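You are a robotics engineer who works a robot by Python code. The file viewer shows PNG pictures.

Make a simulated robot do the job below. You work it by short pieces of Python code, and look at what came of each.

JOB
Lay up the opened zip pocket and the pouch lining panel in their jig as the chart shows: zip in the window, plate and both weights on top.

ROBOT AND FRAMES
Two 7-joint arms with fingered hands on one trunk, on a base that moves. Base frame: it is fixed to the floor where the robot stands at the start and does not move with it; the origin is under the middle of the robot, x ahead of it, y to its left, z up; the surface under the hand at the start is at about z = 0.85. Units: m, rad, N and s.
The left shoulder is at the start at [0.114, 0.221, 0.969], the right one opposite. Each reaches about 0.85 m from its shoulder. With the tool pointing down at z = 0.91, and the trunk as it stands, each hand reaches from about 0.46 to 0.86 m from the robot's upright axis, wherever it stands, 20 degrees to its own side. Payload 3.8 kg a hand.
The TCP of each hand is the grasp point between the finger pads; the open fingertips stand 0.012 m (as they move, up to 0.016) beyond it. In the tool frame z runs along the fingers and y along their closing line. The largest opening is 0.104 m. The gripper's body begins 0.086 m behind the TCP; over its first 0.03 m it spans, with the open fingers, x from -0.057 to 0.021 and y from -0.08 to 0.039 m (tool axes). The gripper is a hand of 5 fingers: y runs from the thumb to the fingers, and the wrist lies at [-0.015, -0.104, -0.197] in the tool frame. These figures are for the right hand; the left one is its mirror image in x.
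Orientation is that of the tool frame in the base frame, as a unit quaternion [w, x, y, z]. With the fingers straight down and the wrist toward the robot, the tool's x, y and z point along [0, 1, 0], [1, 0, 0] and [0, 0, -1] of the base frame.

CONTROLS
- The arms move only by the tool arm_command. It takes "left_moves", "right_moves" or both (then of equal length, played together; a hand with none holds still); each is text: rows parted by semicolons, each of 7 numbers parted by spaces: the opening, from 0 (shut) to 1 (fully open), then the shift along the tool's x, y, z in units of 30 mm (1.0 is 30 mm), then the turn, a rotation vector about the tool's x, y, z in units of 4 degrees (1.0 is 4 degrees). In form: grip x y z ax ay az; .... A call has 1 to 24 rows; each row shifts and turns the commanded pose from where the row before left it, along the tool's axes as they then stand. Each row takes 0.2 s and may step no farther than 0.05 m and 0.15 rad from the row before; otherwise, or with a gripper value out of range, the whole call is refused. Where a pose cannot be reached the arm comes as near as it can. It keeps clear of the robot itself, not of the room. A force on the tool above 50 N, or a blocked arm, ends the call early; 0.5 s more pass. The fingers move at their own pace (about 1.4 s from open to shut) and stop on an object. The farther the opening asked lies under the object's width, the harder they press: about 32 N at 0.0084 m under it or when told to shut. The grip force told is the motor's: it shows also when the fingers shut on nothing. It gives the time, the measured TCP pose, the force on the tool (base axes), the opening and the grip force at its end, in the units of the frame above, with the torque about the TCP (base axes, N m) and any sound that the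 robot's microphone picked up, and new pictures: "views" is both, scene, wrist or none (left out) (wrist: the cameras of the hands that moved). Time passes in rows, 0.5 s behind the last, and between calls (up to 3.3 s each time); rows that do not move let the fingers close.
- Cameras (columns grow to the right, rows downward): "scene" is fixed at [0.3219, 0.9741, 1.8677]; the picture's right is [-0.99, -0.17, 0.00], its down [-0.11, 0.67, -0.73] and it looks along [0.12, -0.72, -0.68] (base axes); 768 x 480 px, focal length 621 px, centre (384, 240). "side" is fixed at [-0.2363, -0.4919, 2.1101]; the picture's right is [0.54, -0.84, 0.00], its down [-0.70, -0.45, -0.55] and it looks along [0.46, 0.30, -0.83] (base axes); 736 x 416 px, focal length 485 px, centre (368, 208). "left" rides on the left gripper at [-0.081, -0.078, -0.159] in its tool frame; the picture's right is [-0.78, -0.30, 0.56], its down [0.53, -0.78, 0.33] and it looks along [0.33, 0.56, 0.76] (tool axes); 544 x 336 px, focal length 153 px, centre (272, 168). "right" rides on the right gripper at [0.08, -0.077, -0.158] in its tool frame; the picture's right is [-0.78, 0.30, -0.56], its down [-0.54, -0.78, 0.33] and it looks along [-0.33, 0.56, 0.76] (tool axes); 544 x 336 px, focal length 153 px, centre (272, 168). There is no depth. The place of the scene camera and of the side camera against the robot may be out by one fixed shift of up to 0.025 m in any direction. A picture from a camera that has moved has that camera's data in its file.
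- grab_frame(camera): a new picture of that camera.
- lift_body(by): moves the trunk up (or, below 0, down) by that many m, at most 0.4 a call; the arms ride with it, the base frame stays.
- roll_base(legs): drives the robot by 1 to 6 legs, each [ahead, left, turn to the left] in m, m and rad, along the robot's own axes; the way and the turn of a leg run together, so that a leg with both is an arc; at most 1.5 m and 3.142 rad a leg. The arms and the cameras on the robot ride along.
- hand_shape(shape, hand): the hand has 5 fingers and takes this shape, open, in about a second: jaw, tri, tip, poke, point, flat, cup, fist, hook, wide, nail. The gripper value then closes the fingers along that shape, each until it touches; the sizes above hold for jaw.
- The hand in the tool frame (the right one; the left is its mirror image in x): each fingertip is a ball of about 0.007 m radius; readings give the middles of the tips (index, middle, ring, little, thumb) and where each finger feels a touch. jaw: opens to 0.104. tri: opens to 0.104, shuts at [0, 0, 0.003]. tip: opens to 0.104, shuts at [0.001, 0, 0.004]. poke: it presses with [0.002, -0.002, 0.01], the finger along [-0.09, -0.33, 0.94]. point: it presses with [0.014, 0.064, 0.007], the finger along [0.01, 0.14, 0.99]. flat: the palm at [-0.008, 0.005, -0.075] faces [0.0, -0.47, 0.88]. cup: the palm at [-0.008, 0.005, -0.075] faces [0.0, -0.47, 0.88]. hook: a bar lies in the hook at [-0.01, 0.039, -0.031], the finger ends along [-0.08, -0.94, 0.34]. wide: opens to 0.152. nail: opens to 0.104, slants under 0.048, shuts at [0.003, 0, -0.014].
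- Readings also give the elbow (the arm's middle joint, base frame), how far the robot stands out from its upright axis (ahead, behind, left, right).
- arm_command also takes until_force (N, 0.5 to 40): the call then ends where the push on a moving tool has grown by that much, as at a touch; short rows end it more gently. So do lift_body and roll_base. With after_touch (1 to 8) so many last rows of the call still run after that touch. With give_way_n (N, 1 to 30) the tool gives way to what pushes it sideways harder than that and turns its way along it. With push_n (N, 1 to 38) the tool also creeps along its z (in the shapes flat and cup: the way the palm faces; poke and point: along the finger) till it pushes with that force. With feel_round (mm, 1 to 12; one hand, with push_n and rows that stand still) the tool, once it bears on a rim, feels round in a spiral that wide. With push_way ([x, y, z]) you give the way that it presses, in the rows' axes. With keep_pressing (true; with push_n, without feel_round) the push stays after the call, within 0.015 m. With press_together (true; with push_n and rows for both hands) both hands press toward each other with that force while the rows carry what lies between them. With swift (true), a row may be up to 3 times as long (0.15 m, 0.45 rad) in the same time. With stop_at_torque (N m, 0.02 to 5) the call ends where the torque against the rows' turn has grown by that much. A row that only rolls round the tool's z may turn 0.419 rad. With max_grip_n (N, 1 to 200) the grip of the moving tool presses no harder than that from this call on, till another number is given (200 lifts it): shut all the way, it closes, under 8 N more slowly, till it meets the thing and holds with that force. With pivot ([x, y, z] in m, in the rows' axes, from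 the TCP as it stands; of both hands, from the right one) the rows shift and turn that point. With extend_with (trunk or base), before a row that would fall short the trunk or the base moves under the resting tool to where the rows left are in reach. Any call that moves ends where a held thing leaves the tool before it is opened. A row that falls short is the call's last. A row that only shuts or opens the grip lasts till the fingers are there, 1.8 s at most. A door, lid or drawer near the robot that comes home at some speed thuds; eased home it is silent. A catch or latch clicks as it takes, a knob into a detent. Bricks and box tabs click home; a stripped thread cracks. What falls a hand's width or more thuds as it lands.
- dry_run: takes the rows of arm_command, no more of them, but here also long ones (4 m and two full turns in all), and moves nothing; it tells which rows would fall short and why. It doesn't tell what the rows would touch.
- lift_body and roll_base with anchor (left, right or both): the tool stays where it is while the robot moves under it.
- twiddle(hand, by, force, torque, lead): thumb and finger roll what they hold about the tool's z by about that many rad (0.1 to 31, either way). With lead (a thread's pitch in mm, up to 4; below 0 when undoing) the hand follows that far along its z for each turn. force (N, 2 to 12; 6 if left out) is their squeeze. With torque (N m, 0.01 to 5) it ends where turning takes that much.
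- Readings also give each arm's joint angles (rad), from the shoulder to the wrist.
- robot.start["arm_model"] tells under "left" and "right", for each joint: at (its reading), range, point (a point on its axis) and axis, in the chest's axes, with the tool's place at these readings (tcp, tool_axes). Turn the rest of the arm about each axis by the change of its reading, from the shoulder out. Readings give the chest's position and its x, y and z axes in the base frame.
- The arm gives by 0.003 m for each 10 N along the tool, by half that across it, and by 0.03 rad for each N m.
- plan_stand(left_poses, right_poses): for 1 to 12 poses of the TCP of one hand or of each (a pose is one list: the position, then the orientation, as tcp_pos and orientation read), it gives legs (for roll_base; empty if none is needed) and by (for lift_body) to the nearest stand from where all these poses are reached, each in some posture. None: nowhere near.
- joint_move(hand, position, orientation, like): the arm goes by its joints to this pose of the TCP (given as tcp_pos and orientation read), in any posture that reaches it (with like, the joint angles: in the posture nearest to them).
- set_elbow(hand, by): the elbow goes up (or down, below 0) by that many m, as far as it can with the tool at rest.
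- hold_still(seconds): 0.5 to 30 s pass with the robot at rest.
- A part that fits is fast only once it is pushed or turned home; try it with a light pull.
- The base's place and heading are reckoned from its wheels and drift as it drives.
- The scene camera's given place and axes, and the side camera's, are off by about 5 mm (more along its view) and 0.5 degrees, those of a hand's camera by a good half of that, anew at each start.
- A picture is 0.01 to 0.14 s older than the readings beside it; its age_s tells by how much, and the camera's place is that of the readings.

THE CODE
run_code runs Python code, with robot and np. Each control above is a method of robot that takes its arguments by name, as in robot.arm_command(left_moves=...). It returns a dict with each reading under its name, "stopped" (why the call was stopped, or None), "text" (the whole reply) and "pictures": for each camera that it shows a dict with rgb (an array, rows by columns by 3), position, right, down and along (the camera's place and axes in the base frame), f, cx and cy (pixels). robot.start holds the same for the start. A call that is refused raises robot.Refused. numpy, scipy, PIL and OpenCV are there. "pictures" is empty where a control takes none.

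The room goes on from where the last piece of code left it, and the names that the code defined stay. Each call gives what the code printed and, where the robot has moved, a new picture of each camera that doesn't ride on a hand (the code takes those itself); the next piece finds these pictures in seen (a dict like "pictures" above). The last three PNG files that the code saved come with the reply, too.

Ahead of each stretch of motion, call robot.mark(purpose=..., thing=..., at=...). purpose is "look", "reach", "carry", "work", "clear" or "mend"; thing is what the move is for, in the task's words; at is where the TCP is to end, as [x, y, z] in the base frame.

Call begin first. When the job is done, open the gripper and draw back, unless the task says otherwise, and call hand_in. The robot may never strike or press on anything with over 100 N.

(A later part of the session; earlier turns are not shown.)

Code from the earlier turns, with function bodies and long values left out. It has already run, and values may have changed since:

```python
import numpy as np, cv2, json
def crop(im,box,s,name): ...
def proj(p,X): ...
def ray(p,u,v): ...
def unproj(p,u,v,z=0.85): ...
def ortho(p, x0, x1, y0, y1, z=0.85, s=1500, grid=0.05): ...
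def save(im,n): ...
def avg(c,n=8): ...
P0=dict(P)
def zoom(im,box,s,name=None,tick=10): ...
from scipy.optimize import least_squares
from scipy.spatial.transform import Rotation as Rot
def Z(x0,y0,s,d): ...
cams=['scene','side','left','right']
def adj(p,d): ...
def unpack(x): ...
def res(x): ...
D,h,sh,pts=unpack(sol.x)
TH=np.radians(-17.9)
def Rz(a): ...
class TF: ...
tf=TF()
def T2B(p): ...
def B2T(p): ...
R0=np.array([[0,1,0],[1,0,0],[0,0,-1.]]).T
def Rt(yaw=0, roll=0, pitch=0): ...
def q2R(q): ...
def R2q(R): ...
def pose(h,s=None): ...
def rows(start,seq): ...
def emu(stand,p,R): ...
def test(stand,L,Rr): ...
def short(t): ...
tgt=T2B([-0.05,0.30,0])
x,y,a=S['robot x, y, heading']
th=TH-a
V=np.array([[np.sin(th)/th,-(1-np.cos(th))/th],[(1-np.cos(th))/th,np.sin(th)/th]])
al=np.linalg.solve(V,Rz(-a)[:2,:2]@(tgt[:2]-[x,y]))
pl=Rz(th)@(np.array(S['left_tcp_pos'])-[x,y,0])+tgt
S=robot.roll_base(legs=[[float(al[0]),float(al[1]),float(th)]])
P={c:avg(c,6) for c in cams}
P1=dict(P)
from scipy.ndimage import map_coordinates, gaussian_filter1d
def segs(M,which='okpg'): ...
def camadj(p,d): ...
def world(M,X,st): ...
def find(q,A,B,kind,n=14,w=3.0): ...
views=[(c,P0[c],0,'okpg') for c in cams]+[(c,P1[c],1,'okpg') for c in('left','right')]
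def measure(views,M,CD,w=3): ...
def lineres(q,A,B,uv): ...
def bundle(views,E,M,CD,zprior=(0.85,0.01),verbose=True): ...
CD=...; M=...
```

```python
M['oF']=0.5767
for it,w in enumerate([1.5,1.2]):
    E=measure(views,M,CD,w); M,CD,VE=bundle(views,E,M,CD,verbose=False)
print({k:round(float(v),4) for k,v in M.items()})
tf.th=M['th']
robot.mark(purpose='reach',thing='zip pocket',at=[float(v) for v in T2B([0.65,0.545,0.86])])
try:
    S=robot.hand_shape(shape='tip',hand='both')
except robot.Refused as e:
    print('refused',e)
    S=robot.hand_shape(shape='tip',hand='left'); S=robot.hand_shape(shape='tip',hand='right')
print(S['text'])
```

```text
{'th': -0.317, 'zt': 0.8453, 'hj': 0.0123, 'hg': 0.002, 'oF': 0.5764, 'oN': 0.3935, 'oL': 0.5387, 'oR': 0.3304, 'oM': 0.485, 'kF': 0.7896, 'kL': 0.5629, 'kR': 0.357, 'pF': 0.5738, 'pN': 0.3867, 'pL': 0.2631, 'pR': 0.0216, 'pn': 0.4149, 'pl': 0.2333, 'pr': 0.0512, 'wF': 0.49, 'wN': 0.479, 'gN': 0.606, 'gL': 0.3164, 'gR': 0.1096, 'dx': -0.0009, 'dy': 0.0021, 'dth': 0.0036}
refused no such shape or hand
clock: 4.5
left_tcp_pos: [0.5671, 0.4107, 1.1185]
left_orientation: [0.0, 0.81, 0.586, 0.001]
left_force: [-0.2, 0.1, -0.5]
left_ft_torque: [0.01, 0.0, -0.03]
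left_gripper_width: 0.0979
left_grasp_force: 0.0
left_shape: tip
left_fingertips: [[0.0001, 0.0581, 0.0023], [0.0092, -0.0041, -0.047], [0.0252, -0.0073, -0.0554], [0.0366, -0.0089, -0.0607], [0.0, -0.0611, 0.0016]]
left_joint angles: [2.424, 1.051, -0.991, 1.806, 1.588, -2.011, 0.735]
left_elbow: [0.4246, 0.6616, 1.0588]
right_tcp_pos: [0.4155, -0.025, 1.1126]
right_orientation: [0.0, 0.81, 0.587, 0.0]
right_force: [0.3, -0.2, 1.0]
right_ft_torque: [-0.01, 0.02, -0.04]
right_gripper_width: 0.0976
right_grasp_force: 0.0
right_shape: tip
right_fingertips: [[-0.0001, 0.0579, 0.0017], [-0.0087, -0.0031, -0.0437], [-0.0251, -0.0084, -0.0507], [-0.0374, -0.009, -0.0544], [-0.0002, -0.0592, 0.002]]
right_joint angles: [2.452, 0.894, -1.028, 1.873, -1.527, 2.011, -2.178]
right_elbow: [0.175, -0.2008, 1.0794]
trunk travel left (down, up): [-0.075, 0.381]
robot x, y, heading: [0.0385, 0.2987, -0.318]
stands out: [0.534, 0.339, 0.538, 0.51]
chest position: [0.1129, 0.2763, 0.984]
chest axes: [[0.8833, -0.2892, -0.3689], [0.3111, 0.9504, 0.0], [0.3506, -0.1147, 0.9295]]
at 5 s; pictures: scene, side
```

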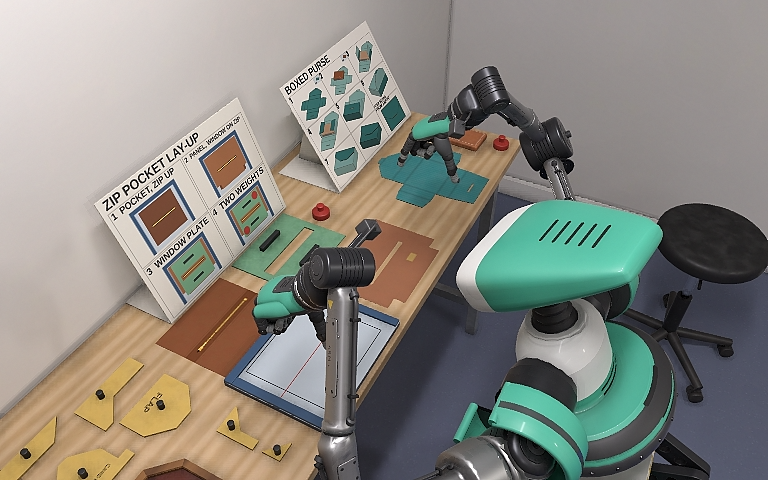

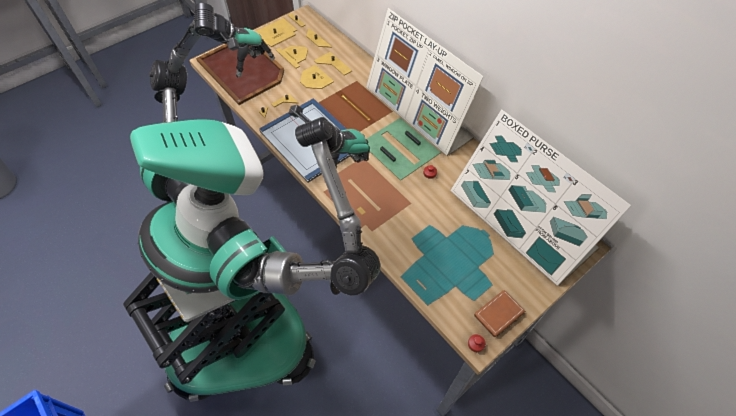

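```python
from scipy.interpolate import CubicSpline, PchipInterpolator
from scipy.spatial.transform import Slerp
G={'left':1.0,'right':1.0}
def ease(t,a=0.3):
    # trapezoid velocity
    t=np.asarray(t,float); vm=1/(1-a)
    return np.where(t<a,0.5*vm*t*t/a,np.where(t>1-a,1-0.5*vm*(1-t)**2/a,vm*(t-a/2)))
def path(h,wps,n,g=None,a=0.3,start=None,gspan=(0,1)):
    # wps: list of (table xyz, R); returns n poses in the base frame
    p0,Rs=start or pose(h)
    Ps=np.array([p0]+[T2B(w[0]) for w in wps]); Rr=Rot.from_matrix([Rs]+[w[1] for w in wps])
    dl=np.linalg.norm(np.diff(Ps,axis=0),axis=1)+0.1*(Rr[:-1].inv()*Rr[1:]).magnitude()+1e-6
    k=np.r_[0,np.cumsum(dl)]/dl.sum(); k[-1]=1
    s=np.clip(ease(np.arange(1,n+1)/n,a),0,1)
    pp=PchipInterpolator(k,Ps)(s) if len(wps)>1 else p0+s[:,None]*(Ps[1]-p0)
    RR=Slerp(k,Rr)(s).as_matrix()
    g0=G[h]; g=g0 if g is None else g
    gs=g0+(g-g0)*np.clip((np.arange(1,n+1)/n-gspan[0])/(gspan[1]-gspan[0]),0,1)
    return [(float(gs[i]),pp[i],RR[i]) for i in range(n)]
def status(s=None):
    s=s or S
    print('t',s['clock'],'stopped:',s['stopped'])
    for h in('left','right'):
        p,R=pose(h,s); ft=np.array(s[h+'_fingertips']); tp=[B2T(p+R@f) for f in ft]
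        print(h,'tcp',B2T(p),'ypr',np.round(Rot.from_matrix(Rz(-tf.th)@R@R0.T).as_euler('ZXY',degrees=True),1),'F',Rz(-tf.th)@np.array(s[h+'_force']),'T',Rz(-tf.th)@np.array(s[h+'_ft_torque']),'w',s[h+'_gripper_width'],'gf',s[h+'_grasp_force'])
        print('   index',tp[0],'thumb',tp[4],'tool',ft[0],ft[4],'q',s[h+'_joint angles'])
    known={'stopped','text','pictures','clock','trunk travel left (down, up)','robot x, y, heading','stands out','chest position','chest axes'}
    for l in s['text'].split('\n'):
        k=l.split(':')[0]
        if k not in known and not any(k==h+'_'+x for h in('left','right') for x in['tcp_pos','orientation','force','ft_torque','gripper_width','grasp_force','shape','fingertips','joint angles','elbow']): print('  >',l)
def go(L=None,Rr=None,dry=False,start=None,**kw):
    global S
    a={}
    if L: a['left_moves']=rows((start or {}).get('left') or pose('left'),L)
    if Rr: a['right_moves']=rows((start or {}).get('right') or pose('right'),Rr)
    if dry:
        for h,q in(('left',L),('right',Rr)):
            if q: print(h,'max step',np.linalg.norm(np.diff([pose(h)[0]]+[x[1] for x in q],axis=0),axis=1).max().round(4))
        print(short(robot.dry_run(**a)['text'])); return
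    S=robot.arm_command(**a,**kw)
    if L: G['left']=L[-1][0]
    if Rr: G['right']=Rr[-1][0]
    status()
def mark(pu,th,p): robot.mark(purpose=pu,thing=th,at=[float(v) for v in T2B(p)])
def hands(n=6,name='c.png',s=2):
    global P
    P={c:avg(c,n) for c in cams}
    save(cv2.resize(np.vstack([P['left']['rgb'],P['right']['rgb']]),None,fx=s,fy=s,interpolation=cv2.INTER_CUBIC),name); return dict(P)
RL=Rt(-3,-12); RR=Rt(3,12)
L=path('left',[([0.58,0.555,1.02],Rt(-2,-8)),([0.652,0.545,0.905],RL)],15,g=0.42)
Rr=path('right',[([0.57,0.31,1.02],Rt(2,8)),([0.652,0.375,0.905],RR)],15,g=0.42)
go(L,Rr,dry=True)
```

```text
left max step 0.0317
right max step 0.0421
every row is in reach
at 7 s; pictures: scene, side
```

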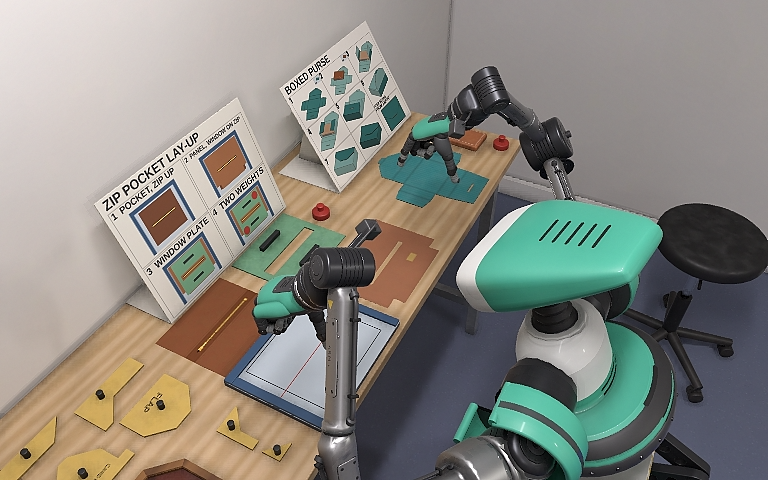

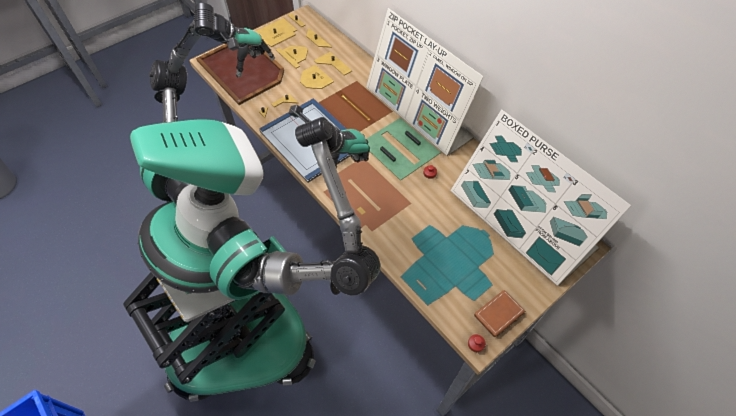

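```python
mark('reach','zip pocket',[0.652,0.545,0.905])
go(L,Rr)
P2=hands()
```

```text
t 12.0 stopped: None
left tcp [0.6504 0.5452 0.9054] ypr [ -2.7 -12.3   0.1] F [-0.0935  0.2851  0.5   ] T [-0.0064 -0.0126 -0.02  ] w 0.0406 gf 0.0
   index [0.6791 0.5431 0.9019] thumb [0.6205 0.546  0.9029] tool [0.     0.0287 0.0035] [-0.0001 -0.0299  0.0026] q [1.962, 0.881, -1.222, 1.384, 1.4, -1.26, 0.515]
right tcp [0.6539 0.375  0.9035] ypr [ 3.1 11.7 -0. ] F [ 0.4736 -0.1604  0.5   ] T [0.0475 0.0156 0.    ] w 0.0413 gf 0.0
   index [0.6841 0.3768 0.8993] thumb [0.6251 0.3741 0.9004] tool [-0.0007  0.0303  0.0041] [ 0.     -0.0288  0.0032] q [2.147, 0.134, -1.491, 1.084, -1.861, 1.223, -2.119]
  > left joints allow a turn about the tool's z of: [1.222, -1.745]
  > right joints allow a turn about the tool's z of: [0.873, -0.524]
at 12 s; pictures: scene, side, c.png
```

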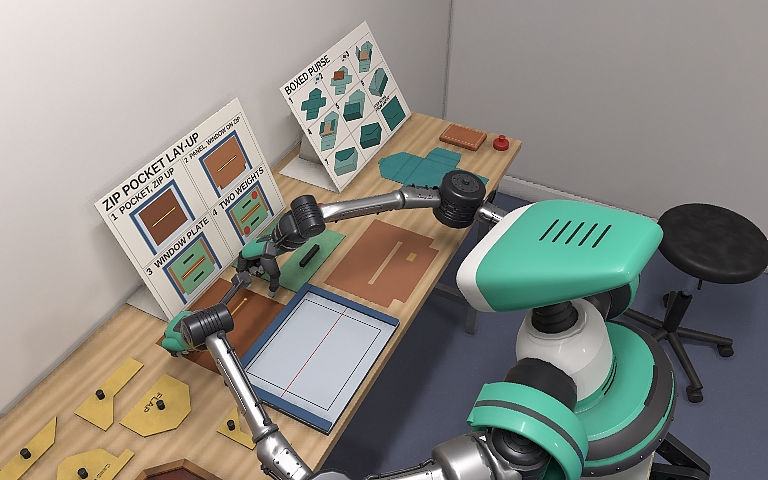

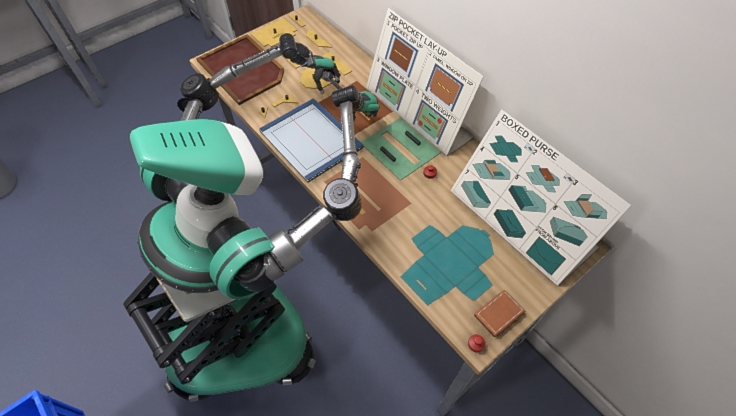

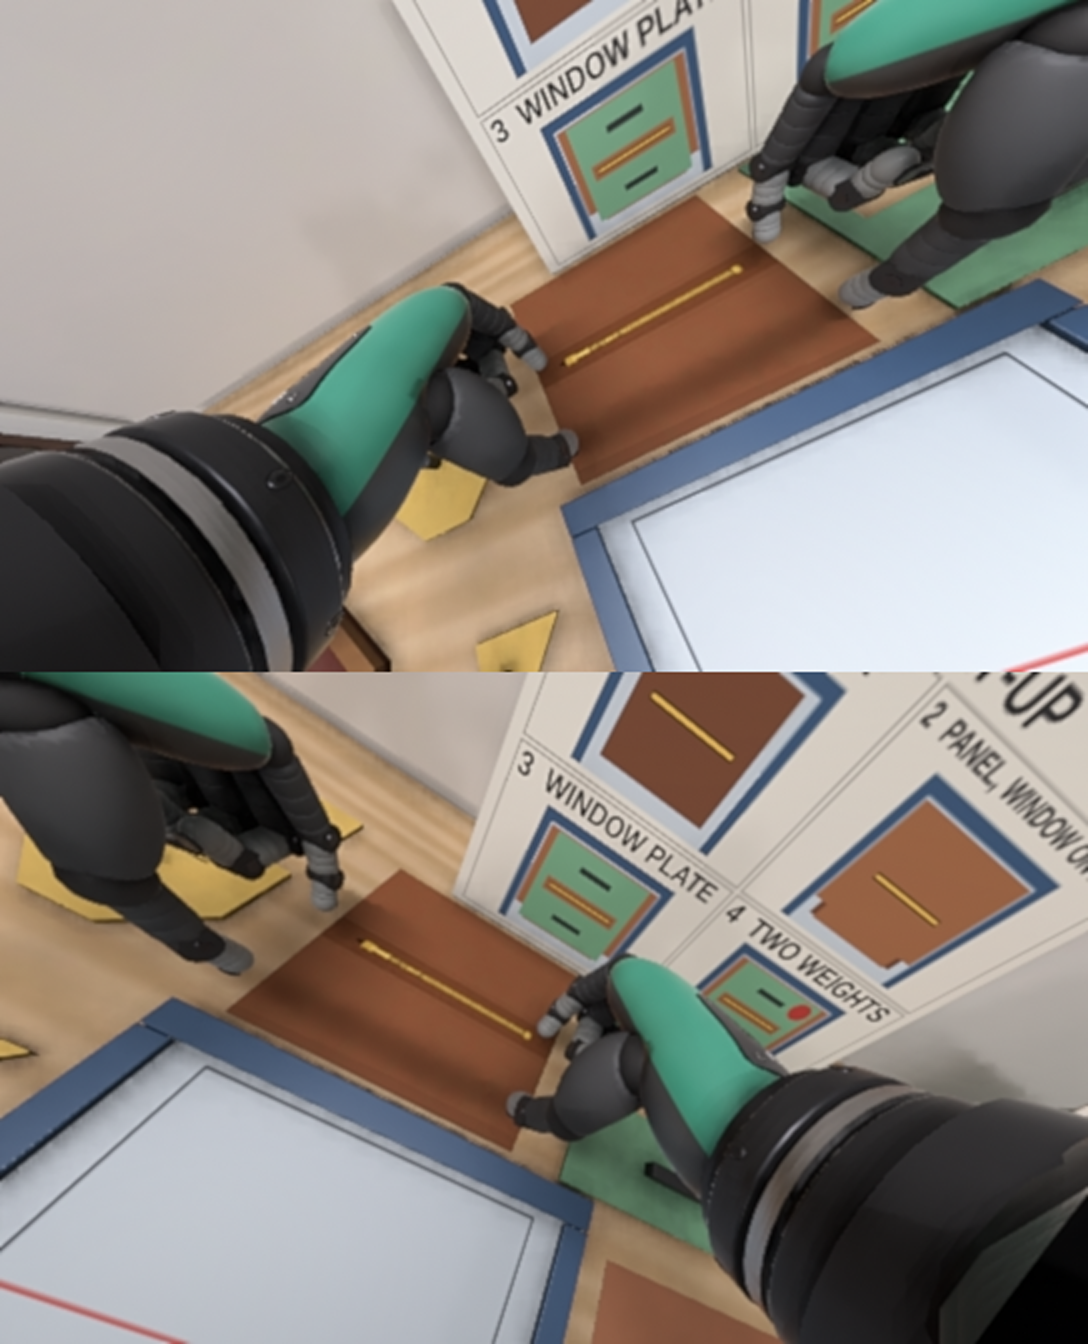

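```python
views+= [(c,P2[c],1,'ok') for c in('left','right')]
for it,w in enumerate([3,1.5]):
    E=measure(views,M,CD,w); M,CD,VE=bundle(views,E,M,CD,verbose=it==1)
tf.th=M['th']
def tips(s=None):
    s=s or S; o=[]
    for h in('left','right'):
        p,R=pose(h,s); ft=np.array(s[h+'_fingertips']); o+=[p+R@ft[0],p+R@ft[4]]
    return o
def torth(q,u0,u1,v0,v1,z,s=4000,grid=0.01):
    H=int((u1-u0)*s); W=int((v1-v0)*s)
    us=u1-(np.arange(H)+.5)/s; vs=v1-(np.arange(W)+.5)/s
    X=np.stack([np.repeat(us[:,None],W,1),np.repeat(vs[None,:],H,0),np.full((H,W),z)],-1)@Rz(tf.th).T
    uv=proj(q,X).astype(np.float32)-0.5
    im=np.ascontiguousarray(cv2.remap(q['rgb'],uv[...,0],uv[...,1],cv2.INTER_CUBIC))
    if grid:
        for x in np.arange(np.ceil(u0/grid)*grid,u1,grid):
            r=int((u1-x)*s); cv2.putText(im,f'{x:.2f}',(2,r+4),0,0.35,(255,0,255),1)
            for y in np.arange(np.ceil(v0/grid)*grid,v1,grid):
                c=int((v1-y)*s); cv2.circle(im,(c,r),1,(0,255,255),-1)
        for y in np.arange(np.ceil(v0/grid)*grid,v1,grid):
            c=int((v1-y)*s); cv2.putText(im,f'{y:.2f}',(c-14,10),0,0.35,(255,0,255),1)
    return im
QL=camadj(P2['left'],CD['left']+VE[-2]); QR=camadj(P2['right'],CD['right']+VE[-1])
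save(np.vstack([torth(q,0.56,0.73,0.30,0.60,M['zt'],4000) for q in(QL,QR)]),'a.png')
def tipview(q,box,s):
    I=zoom(q['rgb'],box,s,tick=20)
    for t in tips():
        uv=proj(q,t); r=0.007*q['f']/((t-q['position'])@q['along'])
        cv2.circle(I,(int((uv[0]-box[0])*s),int((uv[1]-box[1])*s)),int(r*s),(0,255,0),1)
    return I
save(np.vstack([tipview(QL,(240,90,460,245),5),tipview(QR,(85,90,305,245),5)]),'b.png')
```

```text
{'th': (-0.3192, 0.0023), 'zt': (0.8475, 0.0029), 'hj': (0.012, 0.0002), 'oF': (0.575, 0.0031), 'oN': (0.3937, 0.0031), 'oL': (0.5355, 0.0023), 'oR': (0.3292, 0.0023), 'oM': (0.4842, 0.0031), 'kF': (0.786, 0.0033), 'kL': (0.5593, 0.0023), 'kR': (0.3553, 0.0023), 'pF': (0.5722, 0.0031), 'pN': (0.3868, 0.003), 'pL': (0.2625, 0.0023), 'pR': (0.0233, 0.0024), 'gN': (0.604, 0.0031), 'gL': (0.3151, 0.0023), 'gR': (0.1103, 0.0024), 'dx': (-0.0002, 0.0011), 'dy': (0.001, 0.0013), 'dth': (0.0032, 0.0015)}
{'scene': array([-0.01  ,  0.0019,  0.0181, -0.0103, -0.0033,  0.0054]), 'side': array([ 0.0038,  0.0009,  0.0164, -0.002 ,  0.0031,  0.0054]), 'left': array([ 0.0036, -0.0023,  0.004 ,  0.0041, -0.0005,  0.0028]), 'right': array([-0.0003,  0.0009, -0.0076,  0.0002,  0.0027, -0.0014])}
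scene 0 {'oF': (14, 0.11), 'oN': (14, -0.05), 'oM': (14, -0.01), 'oL': (14, 0.04), 'oR': (14, 0.09), 'kF': (14, -0.08), 'kL': (14, -0.05), 'kR': (14, 0.13), 'pF': (3, 0.44), 'pN': (14, -0.05), 'pL': (14, -0.18), 'pR': (3, -0.19), 'gN': (11, -0.17), 'gL': (8, -0.16), 'gR': (14, 0.11)} [-0.      0.      0.     -0.0002 -0.0001  0.0002]
side 0 {'oF': (12, -0.18), 'oN': (14, 0.08), 'oM': (14, 0.03), 'oL': (14, 0.01), 'oR': (14, 0.01), 'kF': (14, 0.06), 'kL': (14, 0.08), 'kR': (14, 0.01), 'pF': (12, 0.06), 'pN': (14, -0.02), 'pL': (14, -0.01), 'pR': (14, 0.06), 'gN': (10, 0.02), 'gL': (12, -0.05)} [ 0.      0.      0.     -0.0001  0.0001  0.0002]
left 0 {'oF': (5, -0.25), 'oN': (14, 0.04), 'oM': (14, -0.0), 'oL': (14, -0.09), 'oR': (14, -0.08), 'kF': (14, 0.04), 'kL': (14, 0.09), 'kR': (14, -0.11), 'pF': (14, -0.03), 'pN': (13, 0.05), 'pL': (14, 0.02), 'pR': (8, -0.03), 'gN': (14, -0.03), 'gL': (14, 0.15), 'gR': (14, -0.03)} [-0.0001  0.0001 -0.0001  0.0003  0.0002 -0.0003]
right 0 {'oF': (14, -0.05), 'oM': (14, 0.01), 'oL': (7, -0.17), 'oR': (14, 0.07), 'kF': (14, 0.02), 'kL': (14, 0.05), 'kR': (14, 0.03), 'pF': (14, 0.01), 'pN': (14, -0.0), 'pL': (14, 0.04), 'pR': (14, 0.01), 'gN': (14, 0.1), 'gL': (14, -0.08), 'gR': (14, -0.08)} [ 0.0001  0.      0.0001 -0.0003 -0.0001 -0.0003]
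left 1 {'oF': (14, -0.12), 'oN': (14, -0.01), 'oM': (14, 0.04), 'oL': (14, 0.05), 'oR': (14, -0.05), 'kF': (14, 0.15), 'kL': (14, 0.05), 'kR': (14, -0.09), 'pF': (14, -0.04), 'pN': (3, 0.03), 'pL': (14, -0.04), 'gN': (14, -0.05), 'gL': (14, -0.0), 'gR': (14, 0.06)} [ 0.0001 -0.0003  0.0003 -0.0006  0.0005 -0.0003]
right 1 {'oF': (14, -0.13), 'oN': (11, 0.06), 'oM': (14, -0.02), 'oL': (11, 0.07), 'oR': (14, -0.06), 'kF': (14, 0.07), 'kL': (14, -0.04), 'kR': (14, -0.07), 'pF': (14, -0.02), 'pN': (14, -0.03), 'pL': (14, 0.03), 'pR': (14, -0.03), 'gN': (14, 0.04), 'gL': (14, 0.07), 'gR': (14, -0.03)} [ 0.0005 -0.0001 -0.0003  0.      0.0003 -0.001 ]
left 1 {'oF': (14, 0.02), 'oL': (5, -0.07), 'kF': (14, -0.06), 'kL': (5, -0.08), 'kR': (13, 0.04)} [ 0.0001  0.0001 -0.0001  0.0008 -0.0009  0.0013]
right 1 {'oF': (14, 0.07), 'oM': (3, -0.1), 'oL': (6, 0.04), 'oR': (4, -0.01), 'kF': (14, -0.04), 'kL': (13, -0.02), 'kR': (5, 0.05)} [-0.0009  0.0001  0.0001  0.0002  0.0002  0.0012]
at 12 s; pictures: a.png, b.png
```

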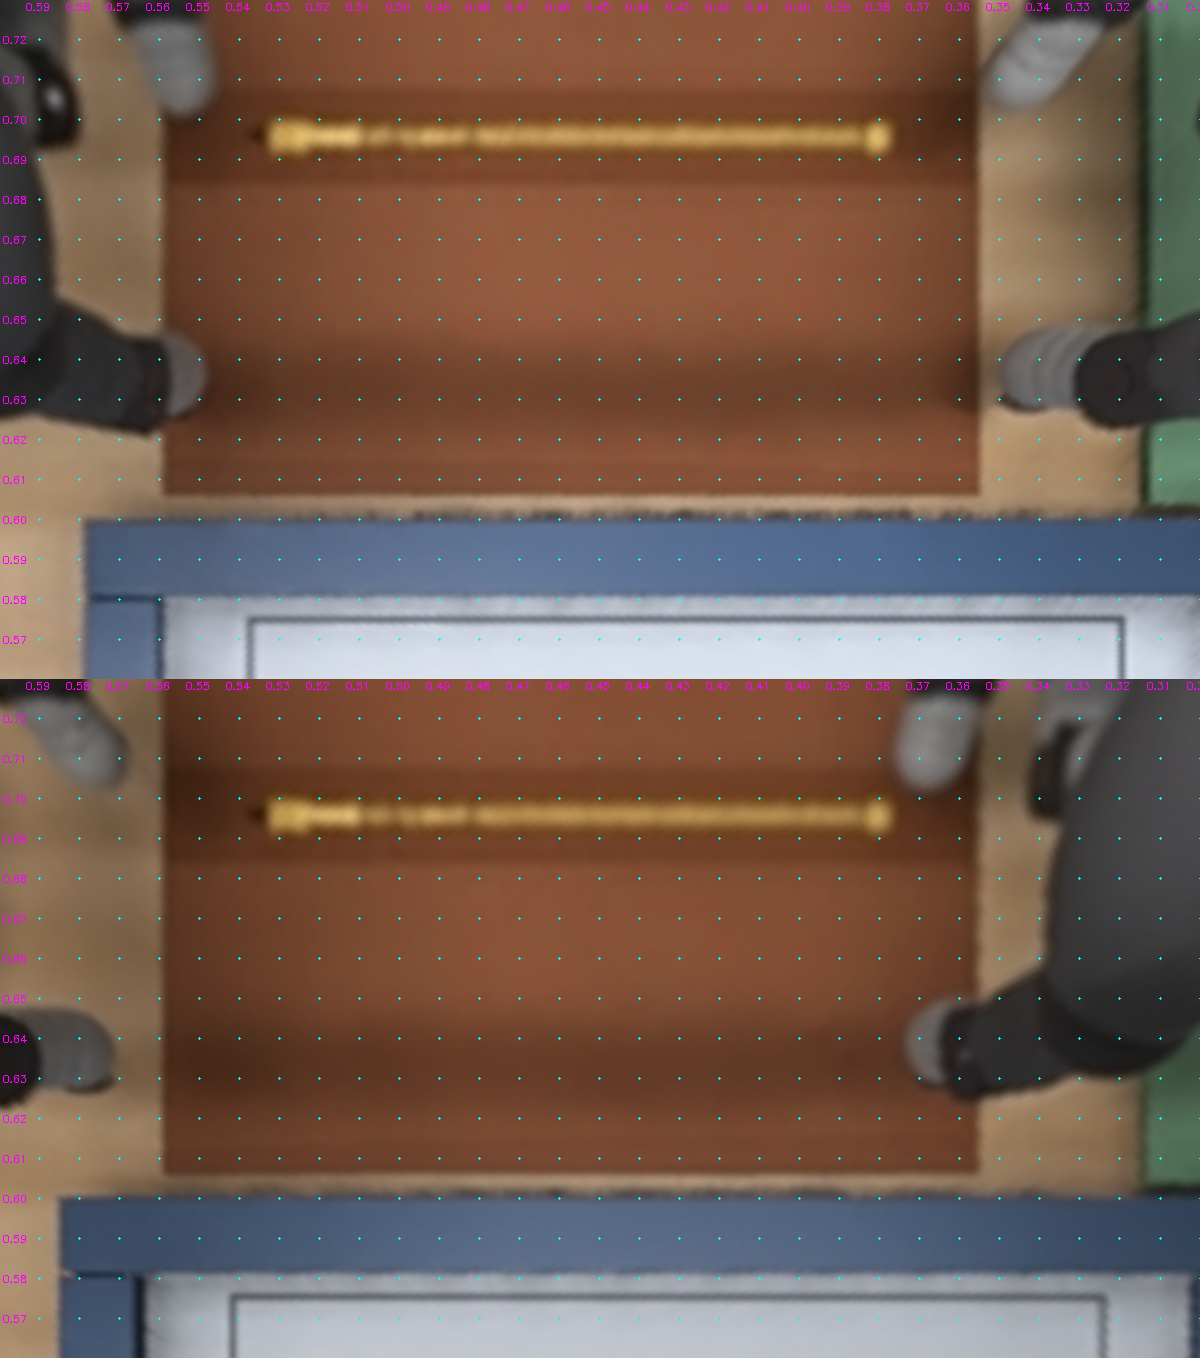

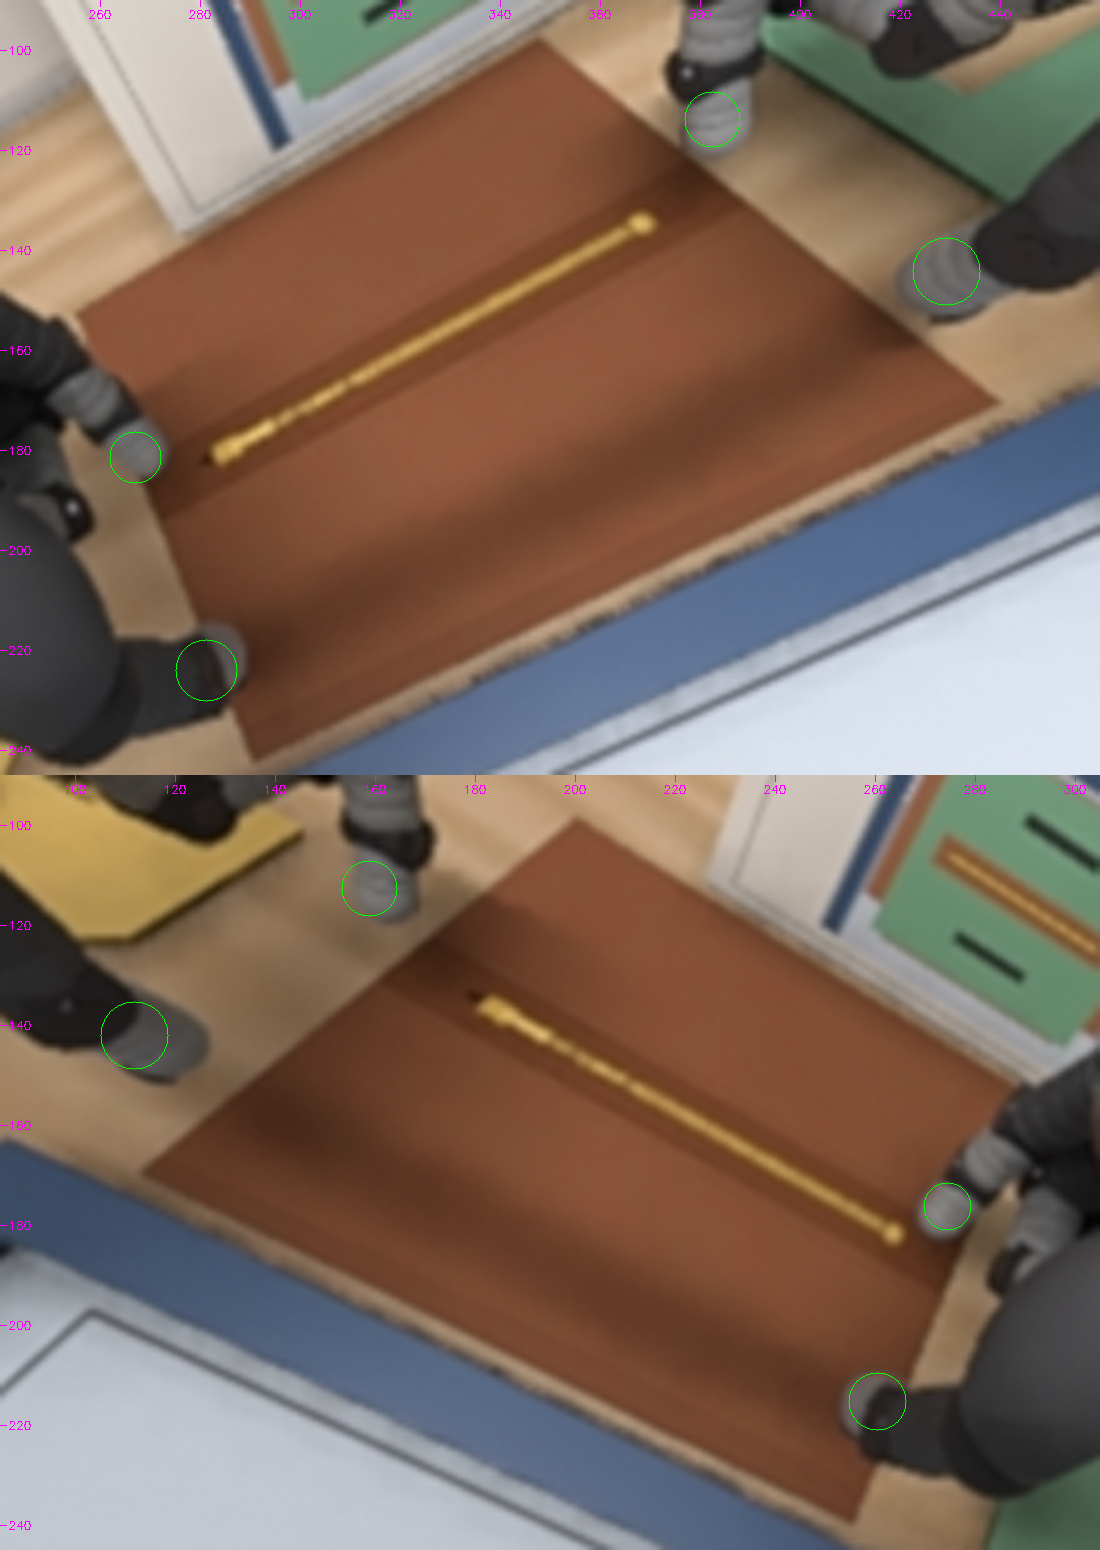

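```python
RL=Rt(-2,-12); RR=Rt(2,12)
mark('reach','zip pocket',[0.649,0.542,0.860])
L=path('left',[([0.649,0.543,0.866],RL)],5); Rr=path('right',[([0.649,0.371,0.866],RR)],5)
go(L,Rr)
def still(h,n,g=None):
    p,R=pose(h); return [(G[h] if g is None else g,p,R)]*n
go(still('left',5),still('right',5),push_n=3)
P3=hands()
```

```text
t 13.5 stopped: None
left tcp [0.6496 0.544  0.8645] ypr [ -2.2 -11.8   0.4] F [-0.284   0.2221  0.    ] T [-0.0063  0.019  -0.03  ] w 0.0406 gf 0.0
   index [0.6782 0.5422 0.8609] thumb [0.6197 0.5446 0.8622] tool [0.     0.0287 0.0035] [-0.0001 -0.0299  0.0026] q [1.918, 0.913, -1.278, 1.438, 1.375, -1.18, 0.553]
right tcp [0.6466 0.3708 0.8666] ypr [ 1.9 12.1  0.3] F [-0.0306  0.4112  0.7   ] T [0.0253 0.0189 0.02  ] w 0.0413 gf 0.0
   index [0.6769 0.372  0.8623] thumb [0.6178 0.3704 0.8636] tool [-0.0007  0.0303  0.0041] [ 0.     -0.0288  0.0032] q [2.096, 0.185, -1.525, 1.18, -1.909, 1.183, -2.035]
  > left joints allow a turn about the tool's z of: [1.396, -1.745]
  > right joints allow a turn about the tool's z of: [0.873, -0.698]
t 15.0 stopped: None
left tcp [0.6508 0.5431 0.8629] ypr [ -2.2 -11.8   0.4] F [0.0338 0.8537 1.7   ] T [ 0.0346 -0.0728  0.02  ] w 0.0429 gf 0.1
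   index [0.6795 0.5413 0.8593] thumb [0.6209 0.5436 0.8606] tool [0.     0.0287 0.0035] [-0.0001 -0.0299  0.0026] q [1.911, 0.911, -1.279, 1.438, 1.372, -1.175, 0.555]
right tcp [0.6472 0.3729 0.8624] ypr [ 1.9 12.2  0.4] F [0.4747 0.1569 3.7   ] T [-0.0346  0.0728  0.01  ] w 0.0422 gf 0.2
   index [0.6774 0.3742 0.8581] thumb [0.6183 0.3726 0.8594] tool [-0.0007  0.0303  0.0041] [ 0.     -0.0288  0.0032] q [2.089, 0.185, -1.531, 1.182, -1.915, 1.176, -2.03]
  > left_mean force: [0.12, 0.43, 1.6]
  > left_touch: [[0.0053, 0.0311, 0.0111], -, -, -, -]
  > right_mean force: [-0.14, -0.18, 0.92]
  > right_touch: [-, -, -, -, [-0.0045, -0.0329, 0.012]]
  > left joints allow a turn about the tool's z of: [1.396, -1.745]
  > right joints allow a turn about the tool's z of: [0.873, -0.698]
at 15 s; pictures: scene, side, c.png
```

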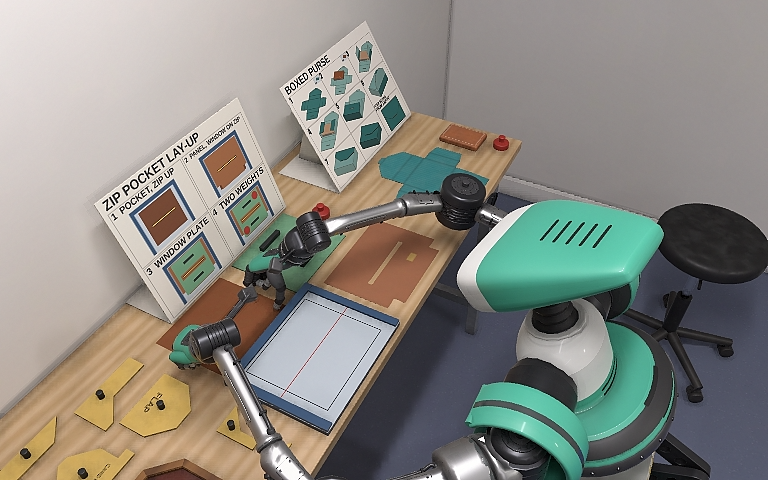

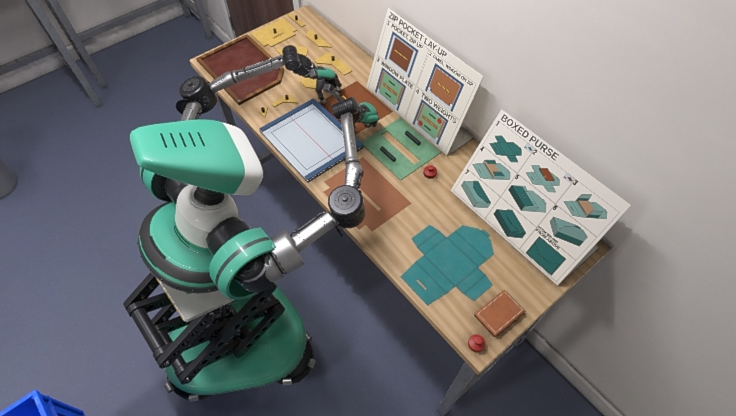

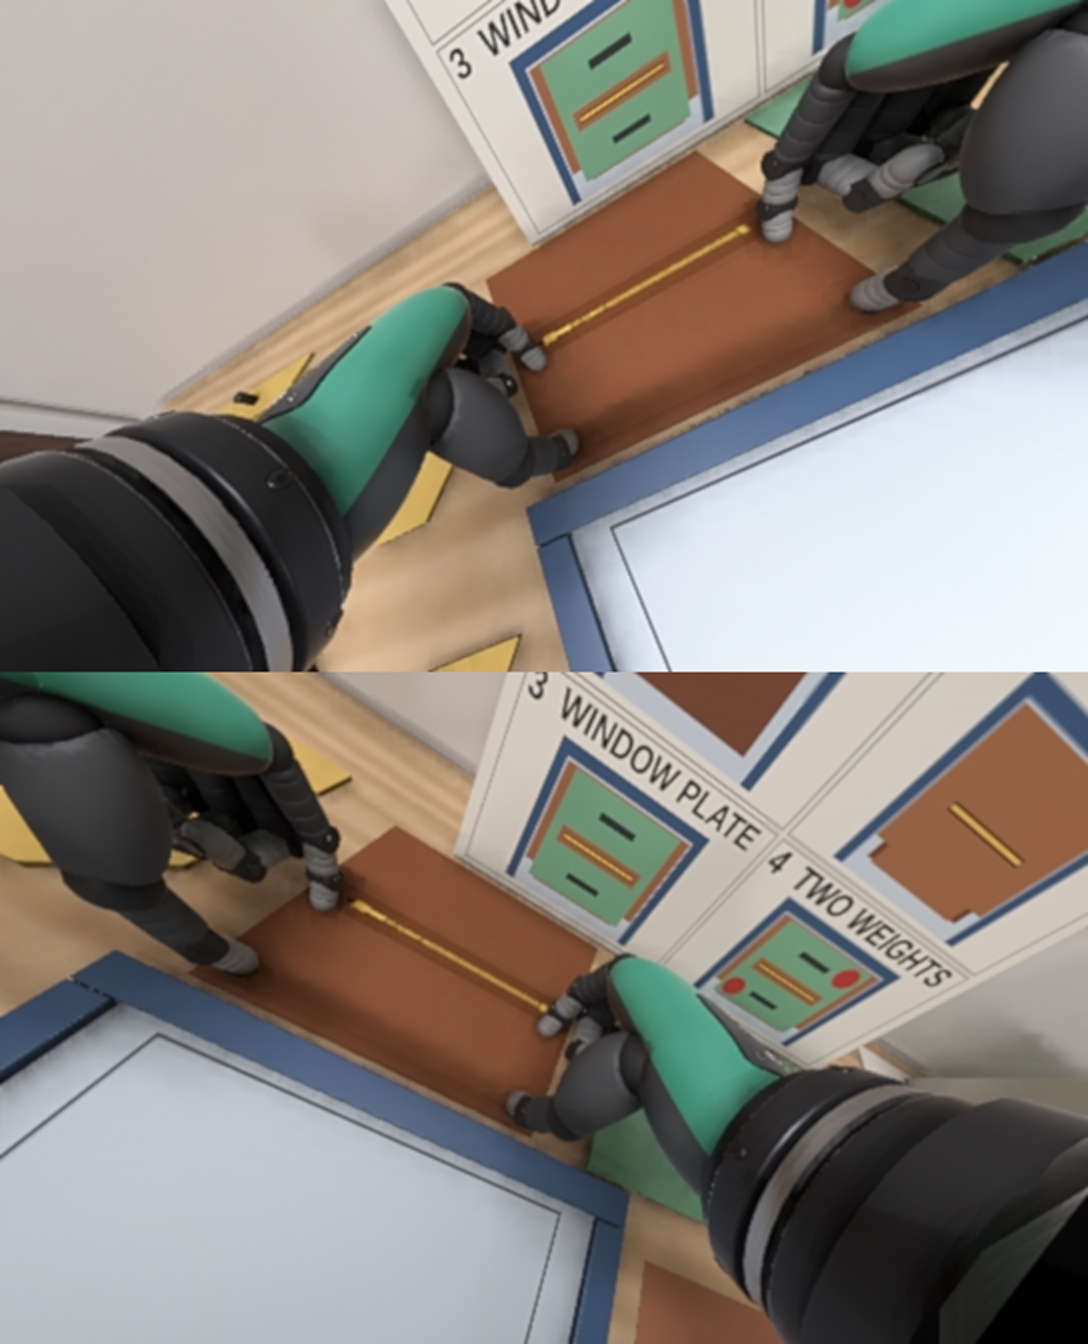

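```python
mark('work','zip pocket',[0.649,0.542,0.861])
go(still('left',5),still('right',5),push_n=5)
```

```text
t 16.3 stopped: None
left tcp [0.6489 0.5424 0.8618] ypr [ -2.2 -11.8   0.1] F [-0.5697 -0.1883  4.1   ] T [ 0.0223  0.06   -0.01  ] w 0.0433 gf 0.1
   index [0.6769 0.5405 0.8573] thumb [0.6199 0.5425 0.8589] tool [0.0001 0.0281 0.0045] [-0.0004 -0.0289  0.0031] q [1.908, 0.913, -1.278, 1.443, 1.37, -1.171, 0.559]
right tcp [0.6469 0.3732 0.8633] ypr [ 1.9 12.2  0.2] F [0.0949 0.0314 6.5   ] T [-0.0217  0.1613 -0.01  ] w 0.0428 gf 0.1
   index [0.6771 0.3744 0.859 ] thumb [0.6171 0.3727 0.8604] tool [-0.0007  0.0303  0.0041] [-0.0001 -0.0298  0.003 ] q [2.089, 0.185, -1.531, 1.185, -1.918, 1.175, -2.028]
  > left_mean force: [-0.25, 0.29, 4.7]
  > left_touch: [-, -, -, -, [0.005, -0.0309, 0.0106]]
  > right_mean force: [0.59, 0.34, 4.33]
  > right_touch: [-, -, -, -, [-0.0066, -0.032, 0.0125]]
  > left joints allow a turn about the tool's z of: [1.396, -1.92]
  > right joints allow a turn about the tool's z of: [0.873, -0.698]
at 16 s; pictures: scene, side
```

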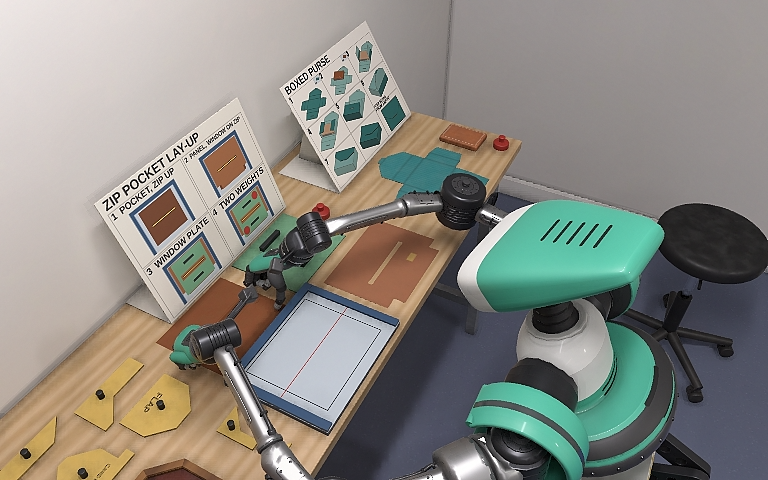

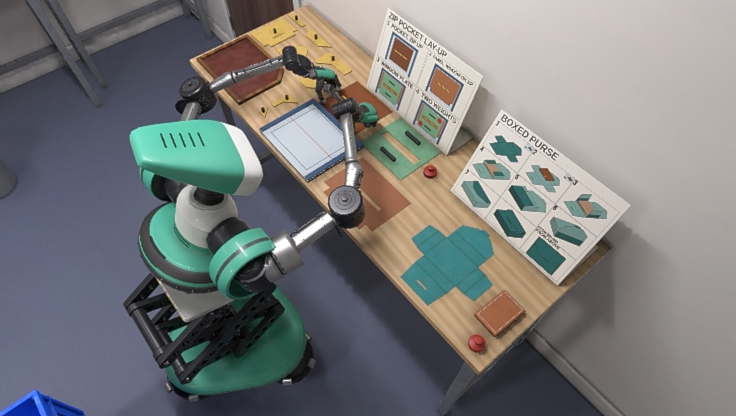

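```python
def pit(R,d): return Rz(tf.th)@Rot.from_euler('y',d,degrees=True).as_matrix()@Rz(-tf.th)@R
pl,Rl=pose('left'); pr,Rq=pose('right')
gs=[0.42,0.42,0.35,0.28,0.21,0.14,0.07,0,0,0]
L=[(g,pl,pit(Rl,0.25)) for g in gs]; Rr=[(g,pr,pit(Rq,0.6)) for g in gs]
go(L,Rr,push_n=5)
P4=hands()
```

```text
t 17.8 stopped: stopped in row 3 (right hand): the held thing left the tool; the commanded pose is now the measured one
left tcp [0.6493 0.5418 0.8627] ypr [ -2.2 -11.9   0.2] F [0.0636 0.1263 3.2   ] T [0.0095 0.0031 0.01  ] w 0.0272 gf 0.1
   index [0.6713 0.5402 0.8585] thumb [0.6272 0.5421 0.8594] tool [0.0001 0.0221 0.0042] [ 0.0001 -0.022   0.0034] q [1.909, 0.913, -1.278, 1.443, 1.37, -1.175, 0.56]
right tcp [0.6448 0.3721 0.8621] ypr [ 2.  12.5  0.6] F [-0.4128 -0.663   4.4   ] T [-0.0127 -0.0253  0.    ] w 0.0305 gf 0.0
   index [0.6676 0.3735 0.858 ] thumb [0.6194 0.3709 0.8593] tool [-0.0003  0.0229  0.0039] [-0.0009 -0.0254  0.003 ] q [2.086, 0.182, -1.525, 1.175, -1.908, 1.176, -2.037]
  > left_mean force: [0.63, -0.55, 4.48]
  > right_mean force: [0.16, -0.26, 3.66]
  > right_touch: [-, -, -, -, [-0.0051, -0.0295, 0.0113]]
  > left joints allow a turn about the tool's z of: [1.396, -1.745]
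  > right joints allow a turn about the tool's z of: [0.873, -0.698]
  > stopped in row 3 (right hand): the held thing left the tool; the commanded pose is now the measured one
at 18 s; pictures: scene, side, c.png
```

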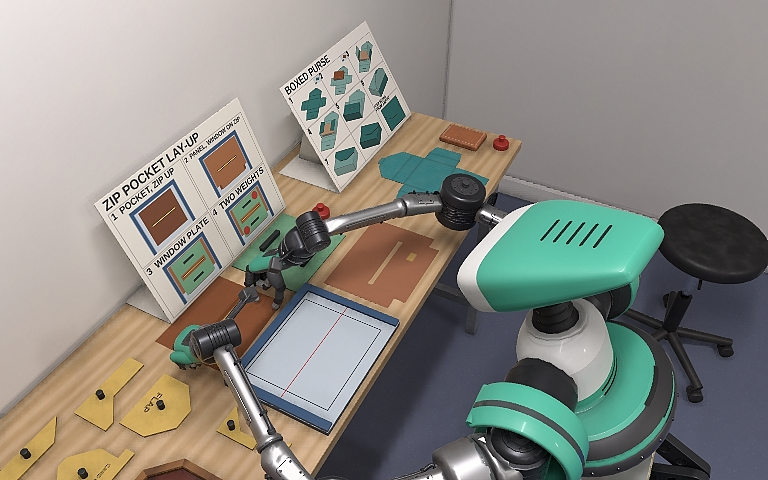

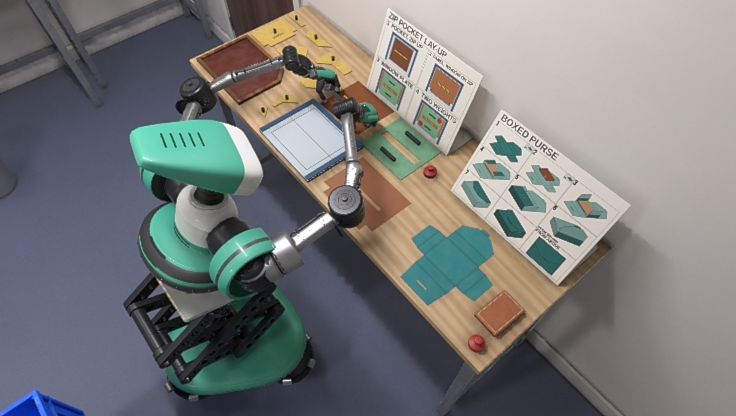

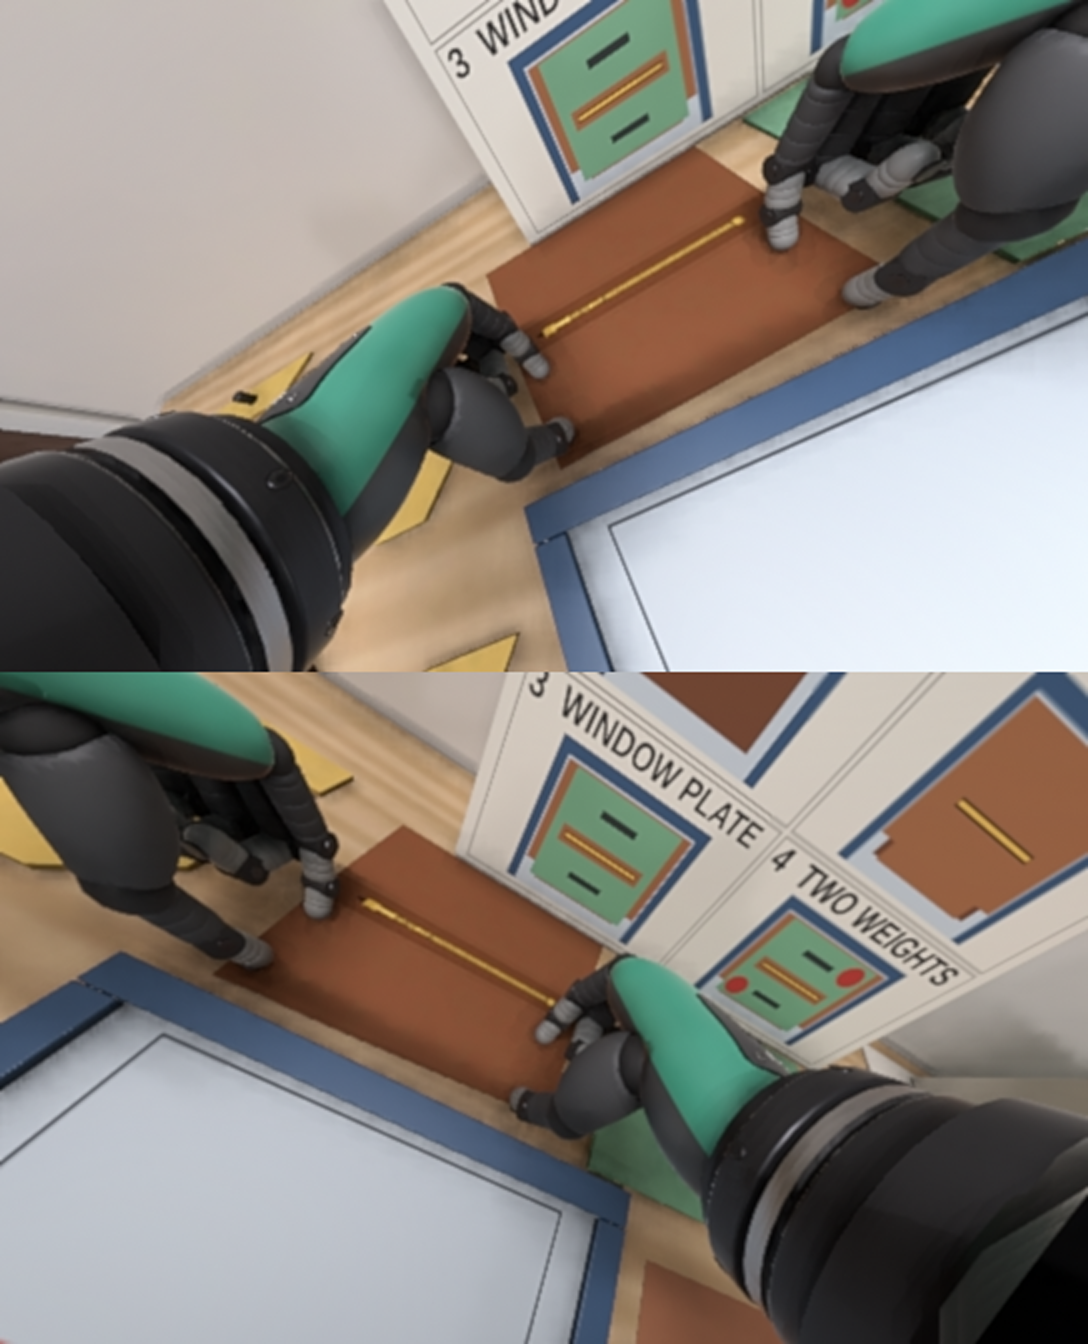

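```python
views+= [(c,P3[c],1,'ok') for c in('left','right')]
for it,w in enumerate([3,1.5]):
    E=measure(views,M,CD,w); M,CD,VE=bundle(views,E,M,CD,zprior=(0.8503,0.0005),verbose=False)
tf.th=M['th']; print({k:round(float(v),4) for k,v in M.items()},CD)
def Q(P,c): return camadj(P[c],CD[c])
save(np.vstack([torth(Q(P4,c),0.58,0.82,0.32,0.60,M['zt'],3000) for c in('left','right')]),'a.png')
save(np.vstack([zoom(P4['left']['rgb'],(235,60,465,245),5,tick=20),zoom(P4['right']['rgb'],(85,60,315,245),5,tick=20)]),'b.png')
```

```text
{'th': -0.3198, 'zt': 0.8502, 'hj': 0.0119, 'hg': 0.002, 'oF': 0.574, 'oN': 0.393, 'oL': 0.5361, 'oR': 0.3301, 'oM': 0.4834, 'kF': 0.7844, 'kL': 0.5597, 'kR': 0.3561, 'pF': 0.5711, 'pN': 0.3861, 'pL': 0.2636, 'pR': 0.0248, 'pn': 0.4149, 'pl': 0.2333, 'pr': 0.0512, 'wF': 0.49, 'wN': 0.479, 'gN': 0.6028, 'gL': 0.316, 'gR': 0.1116, 'dx': -0.0007, 'dy': 0.0006, 'dth': 0.0032} {'scene': array([-0.0099,  0.0019,  0.0186, -0.0096, -0.0029,  0.0062]), 'side': array([ 0.0025, -0.0002,  0.0171, -0.0019,  0.0031,  0.006 ]), 'left': array([ 0.0025, -0.0023,  0.0024,  0.0047, -0.0005,  0.0033]), 'right': array([-0.0002,  0.0001, -0.0098, -0.0003,  0.0027, -0.0009])}
at 18 s; pictures: a.png, b.png
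```

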